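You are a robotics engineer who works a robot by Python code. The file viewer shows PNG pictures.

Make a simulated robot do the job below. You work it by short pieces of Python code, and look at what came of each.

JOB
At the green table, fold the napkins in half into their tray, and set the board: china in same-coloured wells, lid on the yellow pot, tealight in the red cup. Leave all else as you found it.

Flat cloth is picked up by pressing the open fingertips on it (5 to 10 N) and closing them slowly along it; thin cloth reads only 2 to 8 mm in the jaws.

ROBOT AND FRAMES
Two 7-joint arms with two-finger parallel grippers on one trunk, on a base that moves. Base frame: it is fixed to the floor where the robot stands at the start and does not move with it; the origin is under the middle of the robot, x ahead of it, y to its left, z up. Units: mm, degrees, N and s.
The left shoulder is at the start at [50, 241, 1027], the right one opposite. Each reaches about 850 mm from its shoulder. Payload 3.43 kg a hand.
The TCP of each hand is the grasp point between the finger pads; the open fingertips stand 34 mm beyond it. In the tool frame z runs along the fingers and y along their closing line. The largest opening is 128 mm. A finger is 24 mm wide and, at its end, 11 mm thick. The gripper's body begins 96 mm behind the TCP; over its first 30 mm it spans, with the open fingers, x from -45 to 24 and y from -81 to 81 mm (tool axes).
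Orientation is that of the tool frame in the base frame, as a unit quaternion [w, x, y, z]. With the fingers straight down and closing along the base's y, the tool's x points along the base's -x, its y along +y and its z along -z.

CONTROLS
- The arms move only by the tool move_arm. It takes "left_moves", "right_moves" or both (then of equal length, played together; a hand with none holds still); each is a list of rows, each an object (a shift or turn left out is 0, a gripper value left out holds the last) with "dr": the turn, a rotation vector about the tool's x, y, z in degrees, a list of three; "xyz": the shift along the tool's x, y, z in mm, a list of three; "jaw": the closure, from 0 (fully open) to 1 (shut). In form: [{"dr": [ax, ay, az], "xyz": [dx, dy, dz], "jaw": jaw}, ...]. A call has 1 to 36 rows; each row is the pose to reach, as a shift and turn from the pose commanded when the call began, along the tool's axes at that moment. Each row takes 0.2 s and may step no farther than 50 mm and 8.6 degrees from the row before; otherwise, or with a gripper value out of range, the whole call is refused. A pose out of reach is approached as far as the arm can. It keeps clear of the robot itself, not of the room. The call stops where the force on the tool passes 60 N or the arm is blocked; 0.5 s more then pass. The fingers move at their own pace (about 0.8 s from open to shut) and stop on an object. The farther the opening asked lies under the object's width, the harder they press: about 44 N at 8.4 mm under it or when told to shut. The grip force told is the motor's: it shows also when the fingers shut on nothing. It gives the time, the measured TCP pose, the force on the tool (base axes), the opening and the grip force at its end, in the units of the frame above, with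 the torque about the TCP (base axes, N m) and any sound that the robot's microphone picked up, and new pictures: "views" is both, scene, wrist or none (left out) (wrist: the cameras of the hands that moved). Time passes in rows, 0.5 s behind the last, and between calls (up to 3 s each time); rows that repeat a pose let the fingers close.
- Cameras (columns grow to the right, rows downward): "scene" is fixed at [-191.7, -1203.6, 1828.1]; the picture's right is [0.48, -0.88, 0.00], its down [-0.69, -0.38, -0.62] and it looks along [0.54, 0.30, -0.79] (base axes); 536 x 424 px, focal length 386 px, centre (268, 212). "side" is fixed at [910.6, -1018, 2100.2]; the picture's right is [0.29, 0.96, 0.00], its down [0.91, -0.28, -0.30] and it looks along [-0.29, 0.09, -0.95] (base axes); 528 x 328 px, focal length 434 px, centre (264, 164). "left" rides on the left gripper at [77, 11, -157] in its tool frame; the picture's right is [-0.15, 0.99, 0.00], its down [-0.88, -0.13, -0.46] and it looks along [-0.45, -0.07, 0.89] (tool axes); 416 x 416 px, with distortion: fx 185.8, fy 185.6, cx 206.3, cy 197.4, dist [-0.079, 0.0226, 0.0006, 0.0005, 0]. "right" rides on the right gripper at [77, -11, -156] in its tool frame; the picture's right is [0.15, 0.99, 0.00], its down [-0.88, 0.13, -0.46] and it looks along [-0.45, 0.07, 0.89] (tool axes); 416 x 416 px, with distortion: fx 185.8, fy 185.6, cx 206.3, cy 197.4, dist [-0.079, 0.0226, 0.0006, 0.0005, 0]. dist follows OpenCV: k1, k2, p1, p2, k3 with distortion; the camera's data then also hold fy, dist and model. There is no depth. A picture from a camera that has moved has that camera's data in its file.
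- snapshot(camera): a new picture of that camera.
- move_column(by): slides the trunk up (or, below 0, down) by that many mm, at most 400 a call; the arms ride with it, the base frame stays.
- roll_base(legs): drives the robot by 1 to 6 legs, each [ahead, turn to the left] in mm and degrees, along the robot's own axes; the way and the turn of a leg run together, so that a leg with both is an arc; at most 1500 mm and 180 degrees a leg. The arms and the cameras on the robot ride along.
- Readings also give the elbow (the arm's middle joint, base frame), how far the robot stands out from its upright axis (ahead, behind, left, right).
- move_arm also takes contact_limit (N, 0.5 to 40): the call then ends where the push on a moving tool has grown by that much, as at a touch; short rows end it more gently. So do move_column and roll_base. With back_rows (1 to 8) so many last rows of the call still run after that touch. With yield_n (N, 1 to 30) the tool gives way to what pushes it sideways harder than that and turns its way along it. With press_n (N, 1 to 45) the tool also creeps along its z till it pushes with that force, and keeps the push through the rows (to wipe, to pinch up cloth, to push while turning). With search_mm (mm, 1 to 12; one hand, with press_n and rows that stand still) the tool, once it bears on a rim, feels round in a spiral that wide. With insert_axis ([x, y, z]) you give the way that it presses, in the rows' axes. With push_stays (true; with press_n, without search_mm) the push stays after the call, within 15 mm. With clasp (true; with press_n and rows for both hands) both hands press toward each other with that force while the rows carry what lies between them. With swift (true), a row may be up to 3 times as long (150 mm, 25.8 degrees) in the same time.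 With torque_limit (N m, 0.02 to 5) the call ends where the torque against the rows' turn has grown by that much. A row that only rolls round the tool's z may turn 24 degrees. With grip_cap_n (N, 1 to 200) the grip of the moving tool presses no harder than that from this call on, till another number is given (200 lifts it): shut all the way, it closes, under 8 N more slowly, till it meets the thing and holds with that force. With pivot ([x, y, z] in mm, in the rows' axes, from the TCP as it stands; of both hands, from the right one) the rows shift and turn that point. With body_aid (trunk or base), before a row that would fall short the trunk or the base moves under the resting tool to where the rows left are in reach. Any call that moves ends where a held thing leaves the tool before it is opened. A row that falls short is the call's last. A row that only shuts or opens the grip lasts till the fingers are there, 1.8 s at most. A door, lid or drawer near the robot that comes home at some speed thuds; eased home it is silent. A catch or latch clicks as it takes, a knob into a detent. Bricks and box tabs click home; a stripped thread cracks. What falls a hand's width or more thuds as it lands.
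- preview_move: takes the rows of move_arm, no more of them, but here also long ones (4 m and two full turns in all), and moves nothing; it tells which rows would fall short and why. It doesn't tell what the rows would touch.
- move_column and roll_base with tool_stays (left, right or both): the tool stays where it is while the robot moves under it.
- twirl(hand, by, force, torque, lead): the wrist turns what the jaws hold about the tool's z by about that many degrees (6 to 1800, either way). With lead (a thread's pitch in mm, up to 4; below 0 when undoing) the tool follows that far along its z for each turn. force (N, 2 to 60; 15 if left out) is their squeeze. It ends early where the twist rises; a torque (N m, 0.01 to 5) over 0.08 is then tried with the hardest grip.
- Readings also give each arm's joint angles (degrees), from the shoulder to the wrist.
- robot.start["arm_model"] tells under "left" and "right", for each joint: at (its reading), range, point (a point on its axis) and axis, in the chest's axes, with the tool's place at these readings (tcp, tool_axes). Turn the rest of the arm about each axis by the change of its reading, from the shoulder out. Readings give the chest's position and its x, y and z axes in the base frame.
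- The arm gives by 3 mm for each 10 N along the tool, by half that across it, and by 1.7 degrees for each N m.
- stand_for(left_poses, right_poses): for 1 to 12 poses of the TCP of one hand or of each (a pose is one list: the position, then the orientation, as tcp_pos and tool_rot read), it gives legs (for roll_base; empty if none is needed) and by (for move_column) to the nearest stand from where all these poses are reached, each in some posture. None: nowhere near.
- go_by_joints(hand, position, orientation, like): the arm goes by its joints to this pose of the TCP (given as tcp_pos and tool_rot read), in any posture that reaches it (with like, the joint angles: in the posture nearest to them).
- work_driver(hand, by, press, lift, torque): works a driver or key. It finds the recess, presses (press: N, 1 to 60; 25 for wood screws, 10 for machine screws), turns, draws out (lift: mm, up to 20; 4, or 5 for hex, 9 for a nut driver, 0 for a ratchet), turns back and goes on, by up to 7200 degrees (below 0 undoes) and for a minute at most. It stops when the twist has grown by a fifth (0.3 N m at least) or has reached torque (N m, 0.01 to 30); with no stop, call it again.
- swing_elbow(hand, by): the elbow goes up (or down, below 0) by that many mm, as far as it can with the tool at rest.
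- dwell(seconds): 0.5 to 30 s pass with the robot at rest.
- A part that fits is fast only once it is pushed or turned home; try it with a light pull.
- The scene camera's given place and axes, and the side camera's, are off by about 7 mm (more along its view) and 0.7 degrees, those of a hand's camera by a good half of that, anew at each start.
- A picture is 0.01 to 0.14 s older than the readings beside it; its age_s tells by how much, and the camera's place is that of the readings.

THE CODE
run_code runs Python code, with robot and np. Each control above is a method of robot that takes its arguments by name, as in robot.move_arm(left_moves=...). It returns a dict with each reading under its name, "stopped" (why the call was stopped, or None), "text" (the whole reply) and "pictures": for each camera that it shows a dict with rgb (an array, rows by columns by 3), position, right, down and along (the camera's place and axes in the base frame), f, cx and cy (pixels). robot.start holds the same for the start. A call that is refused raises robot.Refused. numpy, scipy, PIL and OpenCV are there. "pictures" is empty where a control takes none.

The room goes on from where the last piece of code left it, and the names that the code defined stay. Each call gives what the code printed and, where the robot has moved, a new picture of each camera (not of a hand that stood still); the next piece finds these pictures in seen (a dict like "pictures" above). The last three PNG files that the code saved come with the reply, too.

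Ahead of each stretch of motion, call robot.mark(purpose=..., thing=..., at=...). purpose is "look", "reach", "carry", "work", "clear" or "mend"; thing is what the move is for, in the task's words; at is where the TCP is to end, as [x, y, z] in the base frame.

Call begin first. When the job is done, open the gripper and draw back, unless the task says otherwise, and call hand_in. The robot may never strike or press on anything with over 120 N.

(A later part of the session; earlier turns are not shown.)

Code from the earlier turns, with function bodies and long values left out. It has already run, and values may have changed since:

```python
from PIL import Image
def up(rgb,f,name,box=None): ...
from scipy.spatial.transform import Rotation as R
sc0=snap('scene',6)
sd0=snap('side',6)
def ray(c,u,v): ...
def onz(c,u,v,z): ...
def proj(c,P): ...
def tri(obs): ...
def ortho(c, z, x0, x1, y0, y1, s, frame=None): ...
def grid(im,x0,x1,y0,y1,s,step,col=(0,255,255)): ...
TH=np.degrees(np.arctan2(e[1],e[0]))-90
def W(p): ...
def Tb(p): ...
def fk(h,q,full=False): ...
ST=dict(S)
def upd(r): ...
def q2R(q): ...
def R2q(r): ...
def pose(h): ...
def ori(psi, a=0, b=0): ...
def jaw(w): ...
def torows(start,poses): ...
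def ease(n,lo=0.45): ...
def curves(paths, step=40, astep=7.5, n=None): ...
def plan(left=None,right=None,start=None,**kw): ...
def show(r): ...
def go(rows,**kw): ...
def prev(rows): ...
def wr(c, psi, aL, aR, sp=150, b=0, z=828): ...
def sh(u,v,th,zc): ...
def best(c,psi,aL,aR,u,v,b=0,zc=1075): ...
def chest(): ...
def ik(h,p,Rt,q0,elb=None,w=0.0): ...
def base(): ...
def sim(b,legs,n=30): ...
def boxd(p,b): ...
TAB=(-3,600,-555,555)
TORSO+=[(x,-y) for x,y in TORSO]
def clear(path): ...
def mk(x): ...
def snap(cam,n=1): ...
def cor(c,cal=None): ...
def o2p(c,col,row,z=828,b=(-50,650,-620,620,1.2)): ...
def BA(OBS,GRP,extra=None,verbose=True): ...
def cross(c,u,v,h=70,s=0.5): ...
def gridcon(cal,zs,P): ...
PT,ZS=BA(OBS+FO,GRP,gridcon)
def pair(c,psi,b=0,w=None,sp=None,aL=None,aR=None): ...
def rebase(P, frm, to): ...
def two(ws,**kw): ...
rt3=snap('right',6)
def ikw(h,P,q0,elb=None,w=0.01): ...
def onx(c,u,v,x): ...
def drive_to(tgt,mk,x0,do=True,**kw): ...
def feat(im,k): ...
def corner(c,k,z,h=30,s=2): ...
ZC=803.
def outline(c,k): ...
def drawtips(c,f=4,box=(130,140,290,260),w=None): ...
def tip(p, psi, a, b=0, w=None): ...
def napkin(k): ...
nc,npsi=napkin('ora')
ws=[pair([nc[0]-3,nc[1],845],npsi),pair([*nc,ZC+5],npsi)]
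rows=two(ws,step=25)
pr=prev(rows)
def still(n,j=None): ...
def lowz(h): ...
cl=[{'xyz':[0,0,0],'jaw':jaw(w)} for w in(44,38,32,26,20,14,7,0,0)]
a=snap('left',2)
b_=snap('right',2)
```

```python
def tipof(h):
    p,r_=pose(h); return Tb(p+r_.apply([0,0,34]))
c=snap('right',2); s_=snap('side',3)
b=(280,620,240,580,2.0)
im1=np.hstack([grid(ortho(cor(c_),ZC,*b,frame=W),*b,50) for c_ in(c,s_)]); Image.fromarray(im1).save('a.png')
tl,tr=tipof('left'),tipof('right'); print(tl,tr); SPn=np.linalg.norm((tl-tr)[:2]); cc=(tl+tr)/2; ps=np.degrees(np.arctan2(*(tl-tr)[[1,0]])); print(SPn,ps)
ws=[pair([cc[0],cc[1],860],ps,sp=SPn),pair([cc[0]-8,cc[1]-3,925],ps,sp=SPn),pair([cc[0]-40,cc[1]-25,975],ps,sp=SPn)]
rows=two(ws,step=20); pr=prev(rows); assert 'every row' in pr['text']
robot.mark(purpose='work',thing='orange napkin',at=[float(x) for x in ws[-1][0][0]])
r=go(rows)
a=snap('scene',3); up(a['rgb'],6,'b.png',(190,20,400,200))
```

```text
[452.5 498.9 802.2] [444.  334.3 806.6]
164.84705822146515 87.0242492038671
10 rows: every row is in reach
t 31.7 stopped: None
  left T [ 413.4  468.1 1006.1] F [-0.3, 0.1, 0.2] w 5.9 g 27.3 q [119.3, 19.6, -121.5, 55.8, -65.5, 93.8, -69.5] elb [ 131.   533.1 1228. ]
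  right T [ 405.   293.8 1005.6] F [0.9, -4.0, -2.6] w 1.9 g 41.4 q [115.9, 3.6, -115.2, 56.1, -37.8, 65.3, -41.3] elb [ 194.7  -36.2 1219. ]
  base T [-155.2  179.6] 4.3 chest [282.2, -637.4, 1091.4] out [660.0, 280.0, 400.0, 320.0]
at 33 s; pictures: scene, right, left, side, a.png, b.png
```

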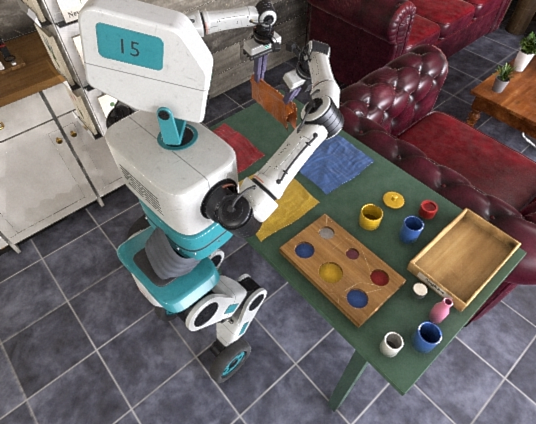

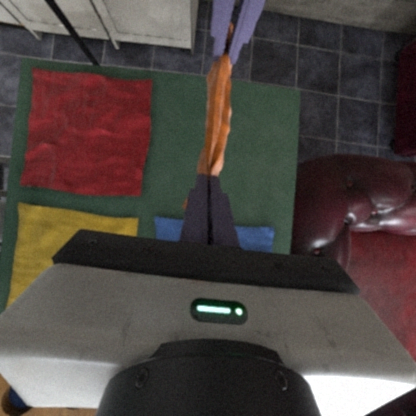

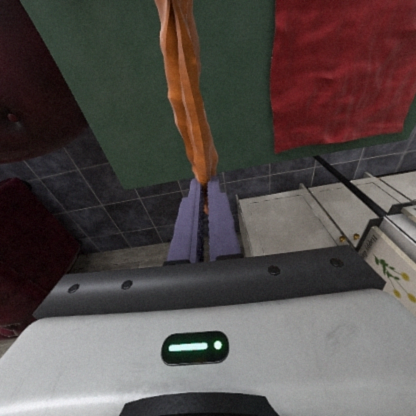

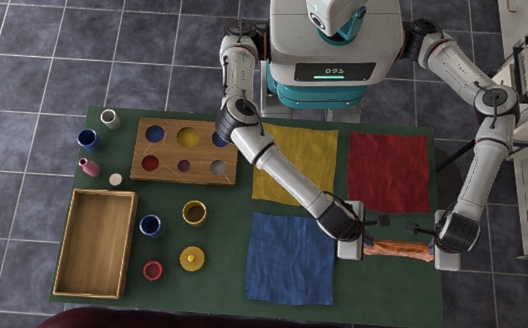

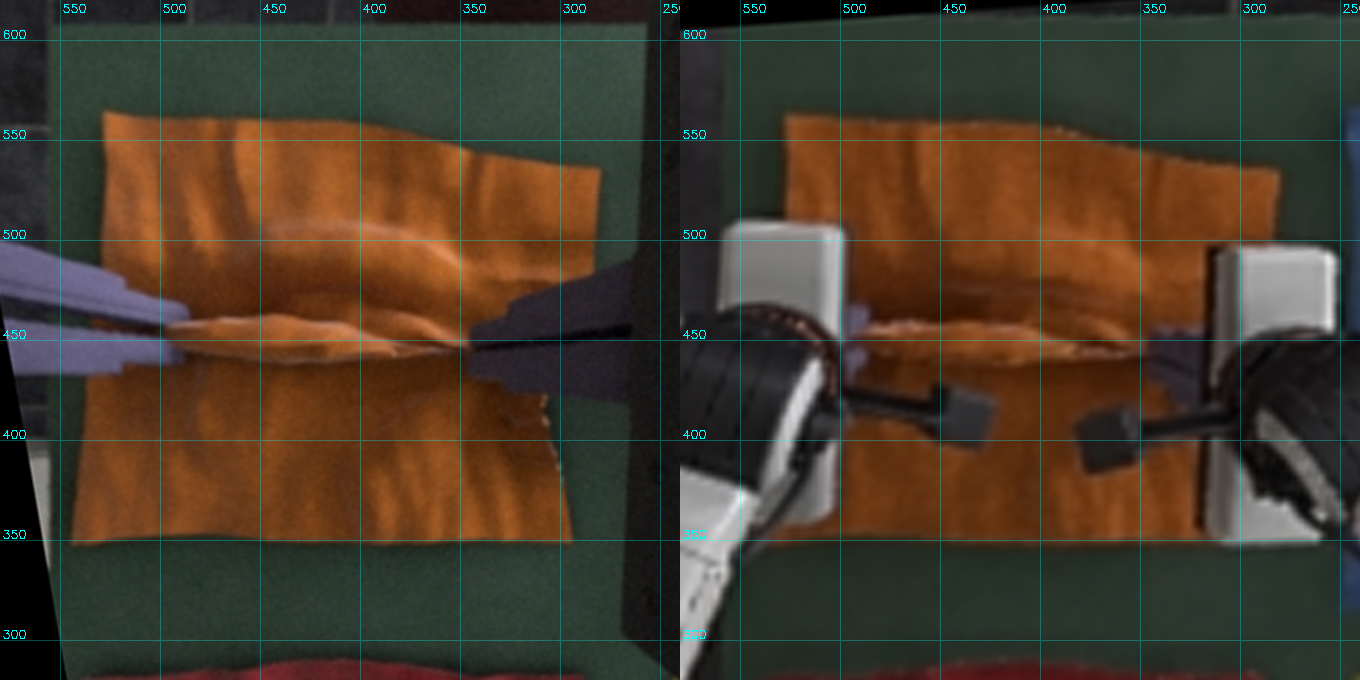

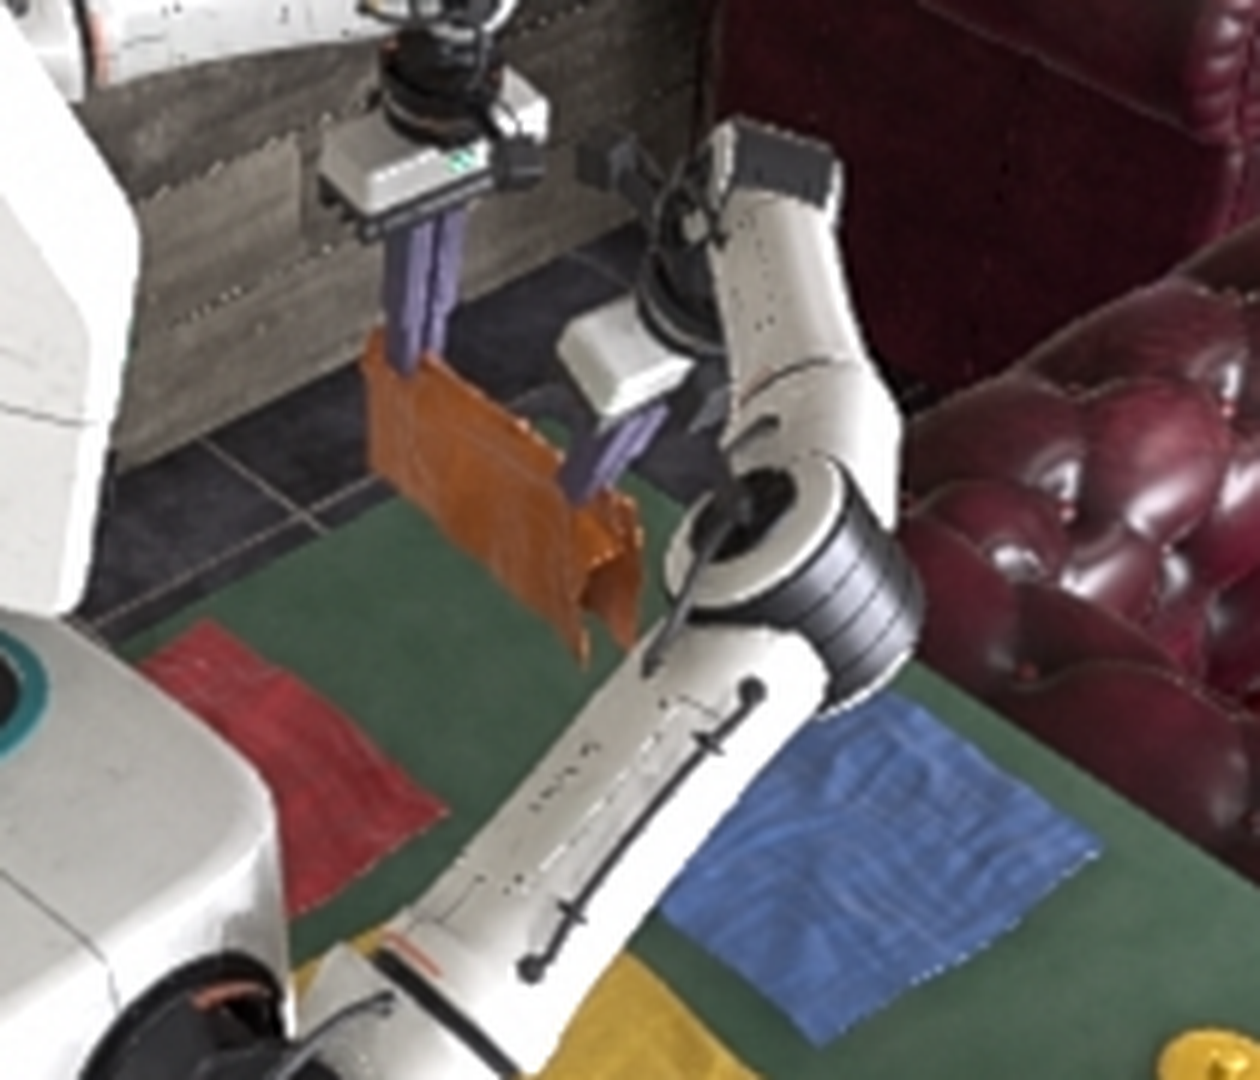

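```python
a=snap('scene',6); up(a['rgb'],7,'a.png',(100,190,290,390)); sc7=a
b=(250,630,-600,-220,2.0)
Image.fromarray(np.hstack([grid(ortho(cor(c_),837,*b,frame=W),*b,50) for c_ in(sd0,sc0)])).save('b.png')
Image.fromarray(np.hstack([grid(ortho(cor(c_),806,*b,frame=W),*b,50) for c_ in(sd0,sc0)])).save('c.png')
```

```text
at 33 s; pictures: a.png, b.png, c.png
```

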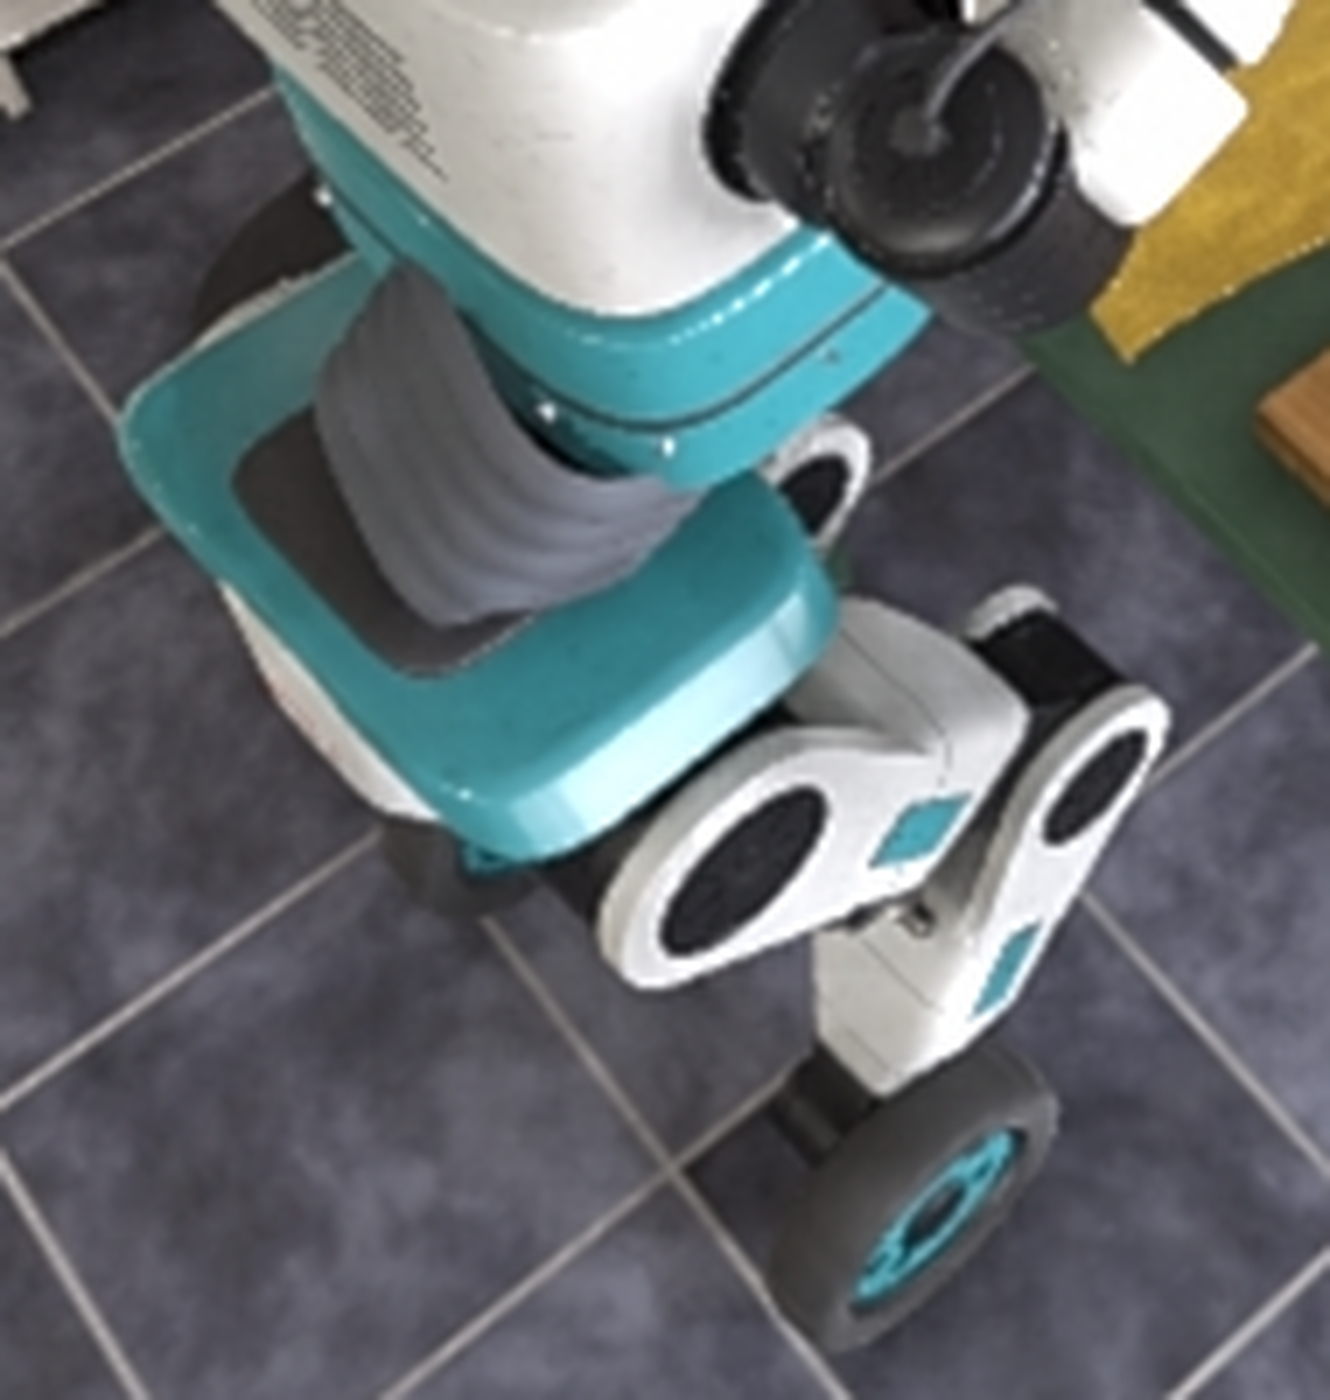

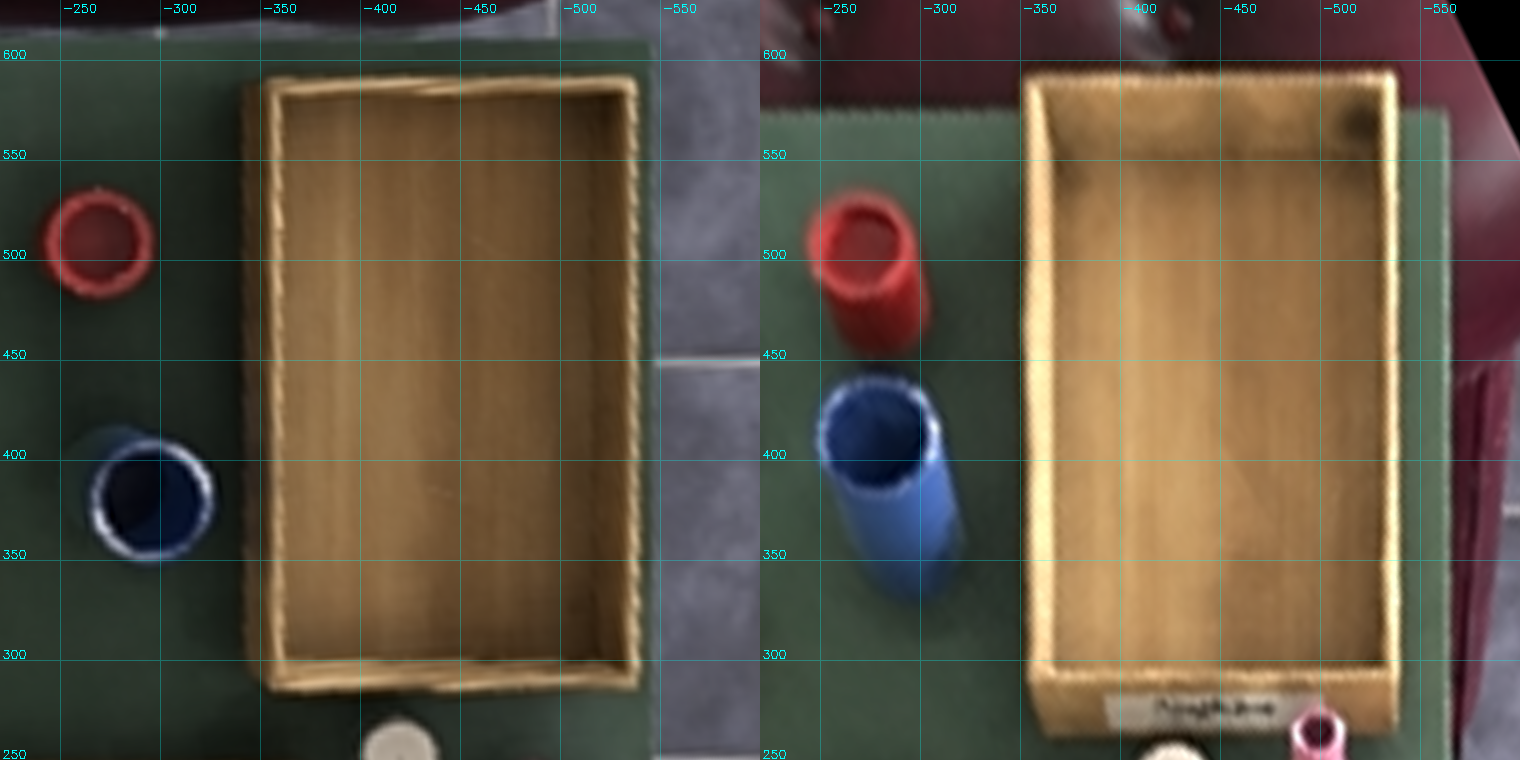

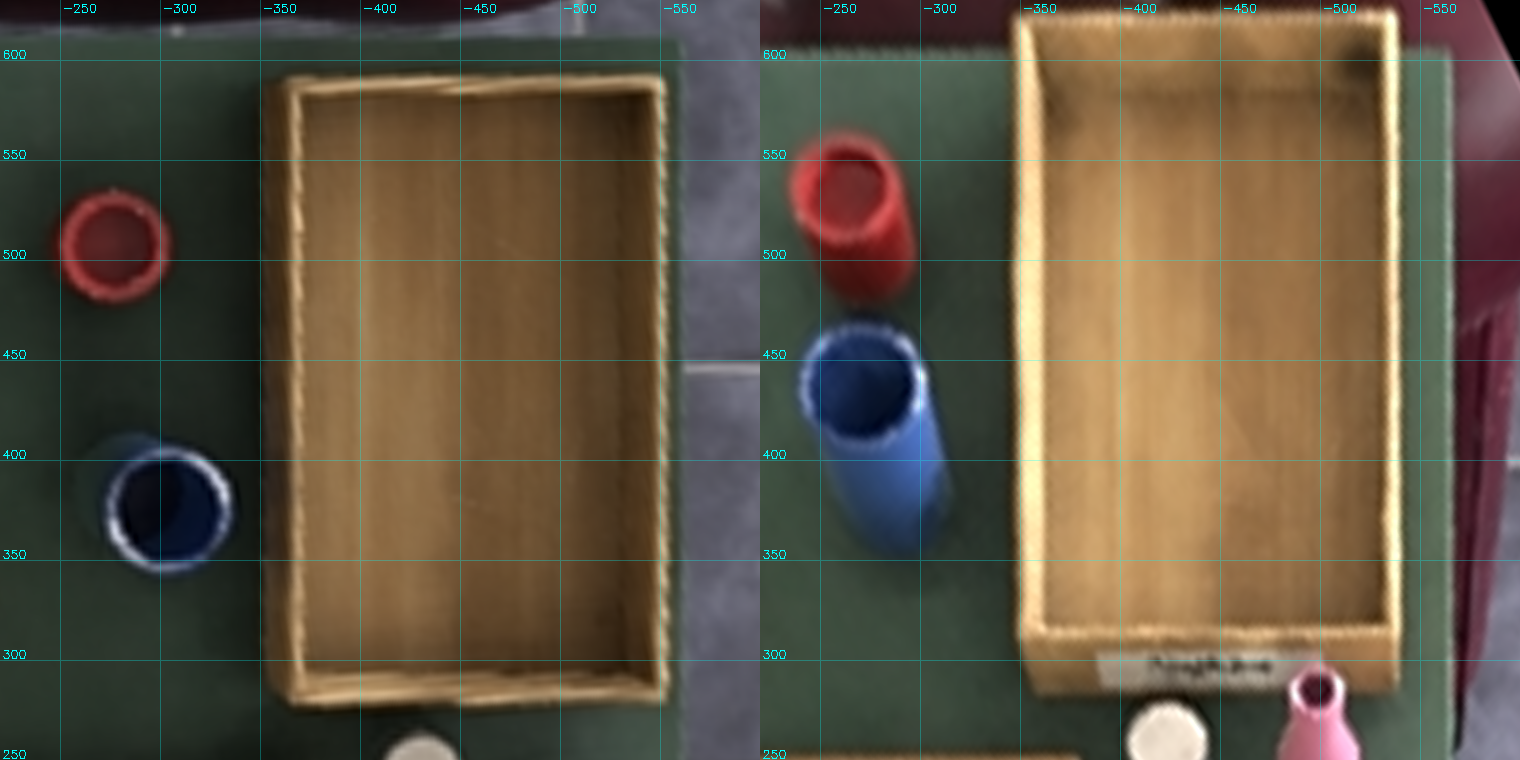

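```python
c_,A_=chest()
def ony(c,u,v,y):
    o,d=ray(c,u,v); o=A_.T@(o-c_); d=A_.T@d; return o+d*(y-o[1])/d[1]+[0,0,c_[2]]
f7=lambda x,y:(100+x/7,190+y/7)
for y in(150,170,190,210):
    print(y,'rear L',ony(cor(sc7),*f7(135,420),y),'rear R',ony(cor(sc7),*f7(490,800),-y),'front R',ony(cor(sc7),*f7(810,590),-y),'hip',ony(cor(sc7),*f7(745,870),-y),'band bottom',ony(cor(sc7),*f7(700,487),-y),ony(cor(sc7),*f7(925,320),-y))
TC=np.array([439.,-445.]); ZF=806.
def layway(z0=ZF,sp=None,v0=-508,L=104,bs=(-22,-18,-10,-3)):
    return [pair([TC[0],v0-2,z0+L+45],0,b=bs[0],sp=sp),pair([TC[0],v0+4,z0+L+2],0,b=bs[1],sp=sp),pair([TC[0],v0+L*0.62,z0+L*0.48],0,b=bs[2],sp=sp),pair([TC[0],v0+L+12,z0+10],0,b=bs[3],sp=sp)]
def need(ws,st,zc=1092):
    sl,sr=sh(*st,zc); o=[0,0]
    for l,r_ in ws:
        o[0]=max(o[0],np.linalg.norm(Tb(l[0]-236*l[1].apply([0,0,1]))-sl)); o[1]=max(o[1],np.linalg.norm(Tb(r_[0]-236*r_[1].apply([0,0,1]))-sr))
    return np.round(o)
for u in(-150,-175):
  for v in(-50,-100,-150,-200,-250):
    print(u,v,[(th,need(layway(),(u,v,th)).tolist()) for th in(-25,-35,-45,-55)])
```

```text
150 rear L [-159.6  150.   743. ] rear R [-164.2 -150.   793.4] front R [   1.1 -150.   752.2] hip [ -69.4 -150.   560.6] band bottom [ -36.6 -150.   887.4] [  83.9 -150.   878.9]
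170 rear L [-156.4  170.   716.9] rear R [-169.1 -170.   832.5] front R [ -10.1 -170.   792.8] hip [ -77.9 -170.   608.5] band bottom [ -46.3 -170.   922.9] [  69.6 -170.   914.7]
190 rear L [-153.1  190.   690.8] rear R [-174.  -190.   871.5] front R [ -21.2 -190.   833.4] hip [ -86.4 -190.   656.4] band bottom [ -56.1 -190.   958.4] [  55.2 -190.   950.5]
210 rear L [-149.9  210.   664.6] rear R [-178.9 -210.   910.6] front R [ -32.4 -210.   874. ] hip [ -94.9 -210.   704.2] band bottom [ -65.8 -210.   993.9] [  40.9 -210.   986.3]
-150 -50 [(-25, [748.0, 462.0]), (-35, [706.0, 504.0]), (-45, [663.0, 546.0]), (-55, [622.0, 585.0])]
-150 -100 [(-25, [711.0, 450.0]), (-35, [669.0, 492.0]), (-45, [626.0, 533.0]), (-55, [585.0, 571.0])]
-150 -150 [(-25, [675.0, 444.0]), (-35, [633.0, 485.0]), (-45, [591.0, 524.0]), (-55, [550.0, 561.0])]
-150 -200 [(-25, [642.0, 443.0]), (-35, [599.0, 483.0]), (-45, [557.0, 520.0]), (-55, [518.0, 555.0])]
-150 -250 [(-25, [610.0, 449.0]), (-35, [568.0, 486.0]), (-45, [527.0, 521.0]), (-55, [490.0, 553.0])]
-175 -50 [(-25, [765.0, 486.0]), (-35, [722.0, 528.0]), (-45, [680.0, 569.0]), (-55, [638.0, 609.0])]
-175 -100 [(-25, [728.0, 474.0]), (-35, [686.0, 516.0]), (-45, [643.0, 557.0]), (-55, [602.0, 595.0])]
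-175 -150 [(-25, [693.0, 468.0]), (-35, [651.0, 509.0]), (-45, [609.0, 549.0]), (-55, [569.0, 585.0])]
-175 -200 [(-25, [660.0, 468.0]), (-35, [618.0, 508.0]), (-45, [576.0, 545.0]), (-55, [538.0, 579.0])]
-175 -250 [(-25, [630.0, 473.0]), (-35, [588.0, 511.0]), (-45, [547.0, 546.0]), (-55, [510.0, 578.0])]
at 33 s; pictures: none, as the robot has not moved
```

```python
print('chair leg',Tb(onz(cor(rt3),212/3,705/3,0)))
STR=np.array([-165,-205,-47.])
PELV=[(15,150),(0,165),(-170,165),(-180,140)]; PELV+=[(x,-y) for x,y in PELV]
_clear=clear
def clear(path):
    res=_clear(path); res['pelvis']=1e9; res['torso_u']=-1e9; res['rear_u']=1e9
    for u,v,h in path:
        M=R.from_euler('z',h,degrees=True).as_matrix()[:2,:2]; f=lambda p:np.array([u,v])+M@np.array(p[:2])
        res['pelvis']=round(min(res['pelvis'],*[boxd(f(p),TAB) for p in PELV])); res['torso_u']=round(max(res['torso_u'],*[f(p)[0] for p in TORSO])); res['rear_u']=round(min(res['rear_u'],u-300))
    return res
over=pair([TC[0],-470,1025],0,b=-15,sp=SPn)
rows=two([[rebase(p,STR,base()) for p in over]],step=25,astep=5); pr=prev(rows)
prev(two([[rebase(p,STR,base()) for p in w] for w in [over]+layway(sp=SPn)]))
legs,path=drive_to(STR,lambda x:[[-130,-25],[0,x[0]],[x[1],x[2]]],[-60,430,35])
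```

```text
chair leg [-1086.1  -156.9     0. ]
9 rows: right hand would fall short: row 9 (row 9: the arm would meet the robot's body; short by 9.0 mm and 2.0 degrees; the last pose is in reach with the trunk moved by 50.0 mm; with body_aid the robot looks for a place from which the rows are in reach)
13 rows: right hand would fall short: row 6, 13 (row 6: the arm would meet the robot's body; short by 3.0 mm and 7.0 degrees; no clear posture reaches the last pose from here; it does with the tool turned by [11.0, 7.0, 7.0] degrees about the base axes; with body_aid the robot looks for a place from which the rows are in reach)
[[-130.0, -25.0], [0.0, -79.7], [435.4, 53.4]] [-164.8 -205.   -47. ] {'rack': 112, 'torso': 0, 'knee': 22, 'pelvis': 41, 'torso_u': 11, 'rear_u': -590}
at 33 s; pictures: scene, side
```

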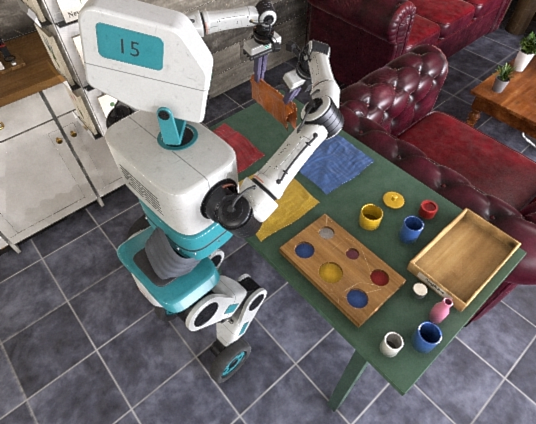

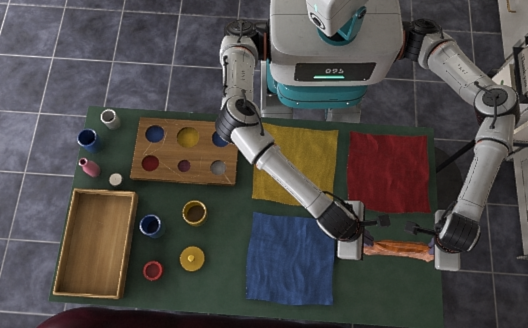

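```python
def test(st,ws,**kw):
    rows=two([[rebase(p,st,base()) for p in w] for w in ws],**kw); t=robot.preview_move(**rows)['text']; return len(rows['left_moves']),t[:230]
for st in[(-150,-250,-35),(-150,-220,-35),(-150,-200,-40),(-150,-170,-43),(-150,-280,-28),(-160,-230,-40),(-140,-200,-37),(-150,-250,-30)]:
    print(st,need(layway(sp=SPn),st),test(st,[over]+layway(sp=SPn),step=30,astep=5))
```

```text
(-150, -250, -35) [566. 489.] (23, 'every row is in reach')
(-150, -220, -35) [584. 486.] (23, 'every row is in reach')
(-150, -200, -40) [576. 504.] (21, 'every row is in reach')
(-150, -170, -43) [583. 517.] (19, 'every row is in reach')
(-150, -280, -28) [578. 470.] (22, 'every row is in reach')
(-160, -230, -40) [565. 515.] (21, 'every row is in reach')
(-140, -200, -37) [581. 483.] (22, 'every row is in reach')
(-150, -250, -30) [587. 470.] (24, 'every row is in reach')
at 33 s; pictures: scene, side
```

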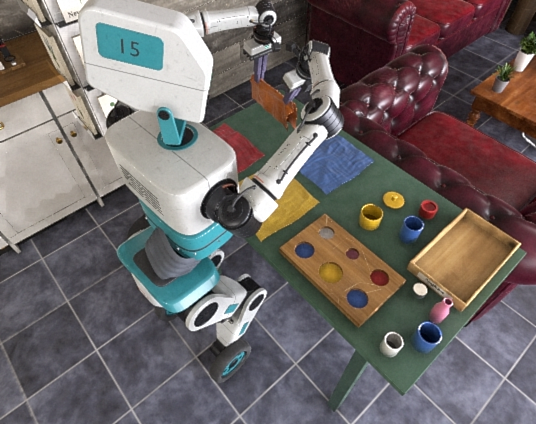

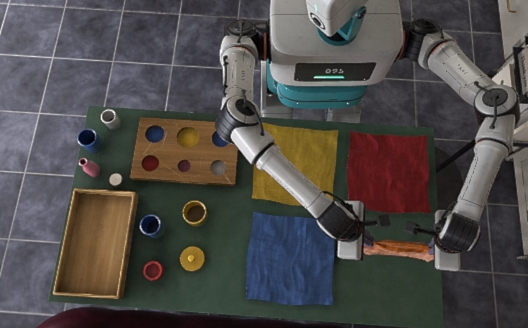

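```python
STR=np.array([-158,-212,-40.])
rows=two([[rebase(p,STR,base()) for p in over]],step=25,astep=5); pr=prev(rows); assert 'every row' in pr['text']
robot.mark(purpose='carry',thing='orange napkin',at=[float(x) for x in over[0][0]])
r=go(rows)
legs,path=drive_to(STR,lambda x:[[-190,-25],[0,x[0]],[x[1],x[2]]],[-60,430,35]); cl=clear(path); assert cl['knee']>15 and cl['rack']>25 and cl['pelvis']>25
assert ST['left_gripper_width']>1 and ST['right_gripper_width']>1
r=upd(robot.roll_base(legs=legs)); show(r)
a=snap('scene',3); up(a['rgb'],5,'a.png',(300,80,536,360))
```

```text
10 rows: every row is in reach
t 36.1 stopped: None
  left T [ 500.8  472.6 1058.8] F [0.3, -0.3, 0.2] w 5.9 g 27.2 q [115.1, 19.6, -109.7, 37.9, -67.1, 84.0, -121.9] elb [ 139.9  532.2 1213.1]
  right T [ 376.4  350.  1059.4] F [-0.2, -1.8, -3.3] w 1.9 g 41.1 q [121.8, -8.0, -100.9, 65.8, -82.3, 73.8, 31.2] elb [ 166.5   26.9 1249. ]
  base T [-155.2  179.6] 4.3 chest [282.1, -637.3, 1092.1] out [710.0, 280.0, 390.0, 300.0]
[[-190.0, -25.0], [0.0, -71.9], [473.4, 52.6]] [-157.9 -211.9  -40. ] {'rack': 117, 'torso': 0, 'knee': 22, 'pelvis': 47, 'torso_u': 17, 'rear_u': -642}
t 47.9 stopped: stopped in leg 3: the robot was blocked (the scanner: something stands in the base's way); the commanded pose is now the measured one
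  left T [ 435.  -509.9 1059.5] F [-0.4, -1.0, 0.7] w 1.9 g 43.9 q [115.1, 19.3, -109.6, 37.5, -67.3, 84.2, -122.2] elb [ 256.6 -191.4 1213. ]
  right T [ 261.6 -488.7 1059. ] F [0.1, -2.2, -4.0] w 1.9 g 41.1 q [121.7, -7.8, -100.8, 66.0, -82.4, 73.6, 31.2] elb [-122.1 -527.1 1249. ]
  base T [-202.1 -176.8] -47.1 chest [112.6, -954.7, 1092.1] out [710.0, 280.0, 390.0, 300.0]
at 48 s; pictures: scene, right, left, side, a.png
```

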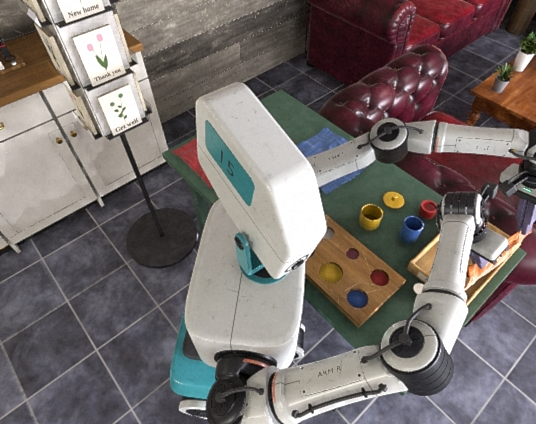

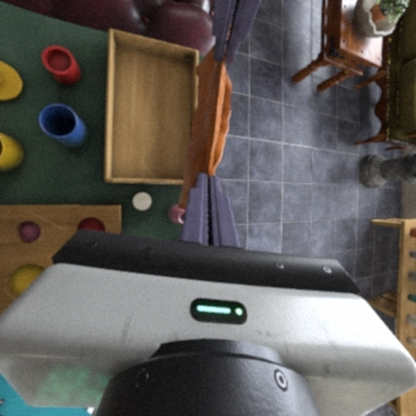

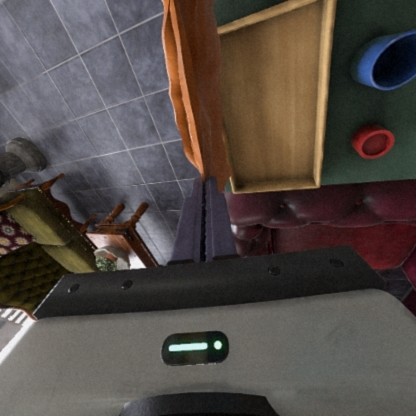

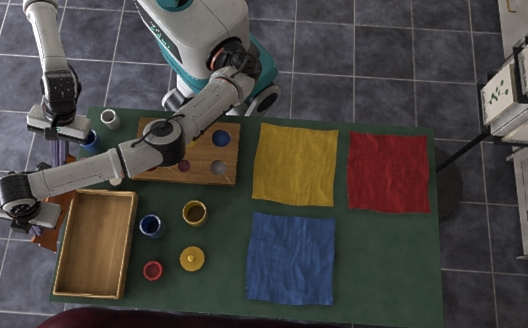

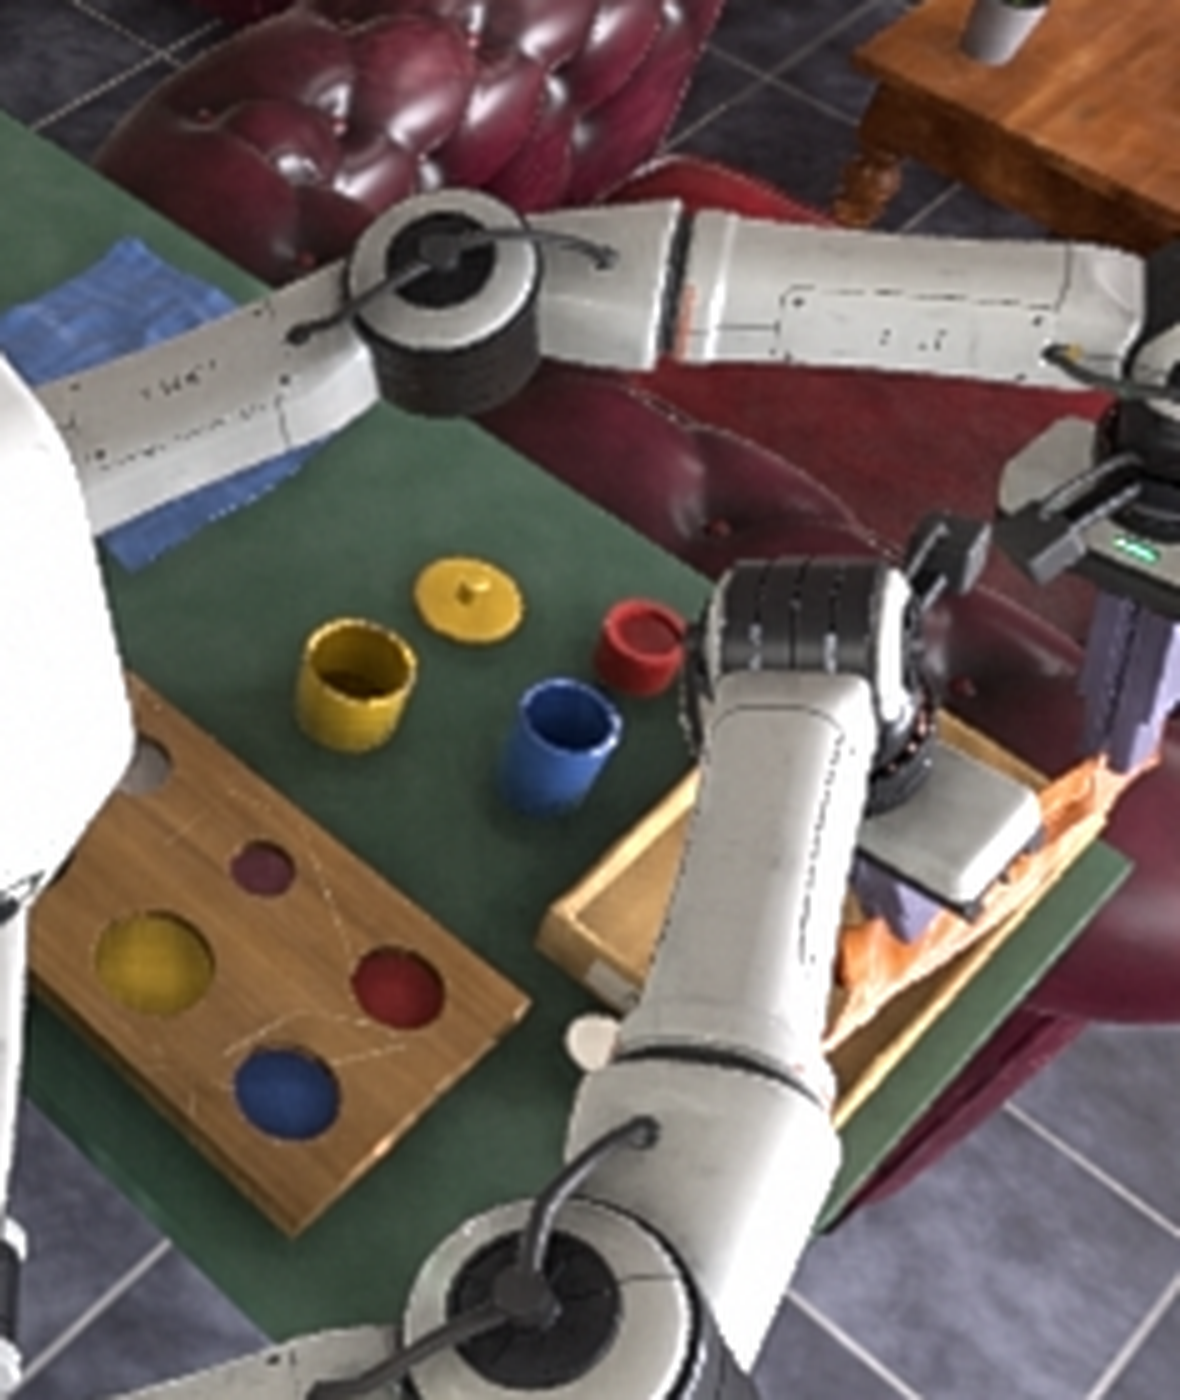

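```python
lf8=snap('left',4); rt8=snap('right',4); sd8=snap('side',4)
up(lf8['rgb'],4,'a.png',(100,0,416,280)); up(rt8['rgb'],4,'b.png',(0,0,316,280)); up(sd8['rgb'],5,'c.png',(0,0,300,300))
st=base(); print(need(layway(sp=SPn),st),test(st,layway(sp=SPn),step=25,astep=5))
for th in(-50,-53): 
    s2=np.r_[st[:2],th]; print(th,need(layway(sp=SPn),s2),test(s2,[over]+layway(sp=SPn),step=25,astep=5))
L=layway(sp=SPn)
def pl(P): return [float(x) for x in P[0]]+R2q(P[1])
r_=robot.stand_for(left_poses=[pl(w[0]) for w in L],right_poses=[pl(w[1]) for w in L]); print({k:v for k,v in r_.items() if k!='pictures'})
if r_.get('legs'): print(sim(base(),r_['legs'])[-1])
```

```text
[601. 583.] (13, "right hand would fall short: row 3, 4, 5, 6, 7, 8, 9, 10, 11, 12, 13 (row 3: the arm would meet the robot's body; short by 17.0 mm and 2.0 degrees; no clear posture reaches the last pose from here; it does with the tool turned by ")
-50 [590. 593.] (21, "right hand would fall short: row 3, 4, 5, 6, 7, 8, 9, 10, 11, 12, 13, 14, 15, 16, 17, 18, 19, 20, 21 (row 3: the arm would meet the robot's body; short by 21.0 mm and 1.0 degrees; no clear posture reaches the last pose from here; ")
-53 [578. 604.] (24, "right hand would fall short: row 3, 4, 5, 6, 7, 8, 9, 10, 11, 12, 13, 14, 15, 16, 17, 18, 19, 20, 21, 22, 23, 24 (row 3: the arm would meet the robot's body; short by 19.0 mm and 1.0 degrees; no clear posture reaches the last pose")
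{'stopped': None, 'text': 'legs: [[825.0, 0.0], [0.0, -30.0]]\nby: 100.0', 'legs': [[825.0, 0.0], [0.0, -30.0]], 'by': 100.0}
[ 359.8 -780.8  -77.1]
at 48 s; pictures: scene, side, a.png, b.png, c.png
```

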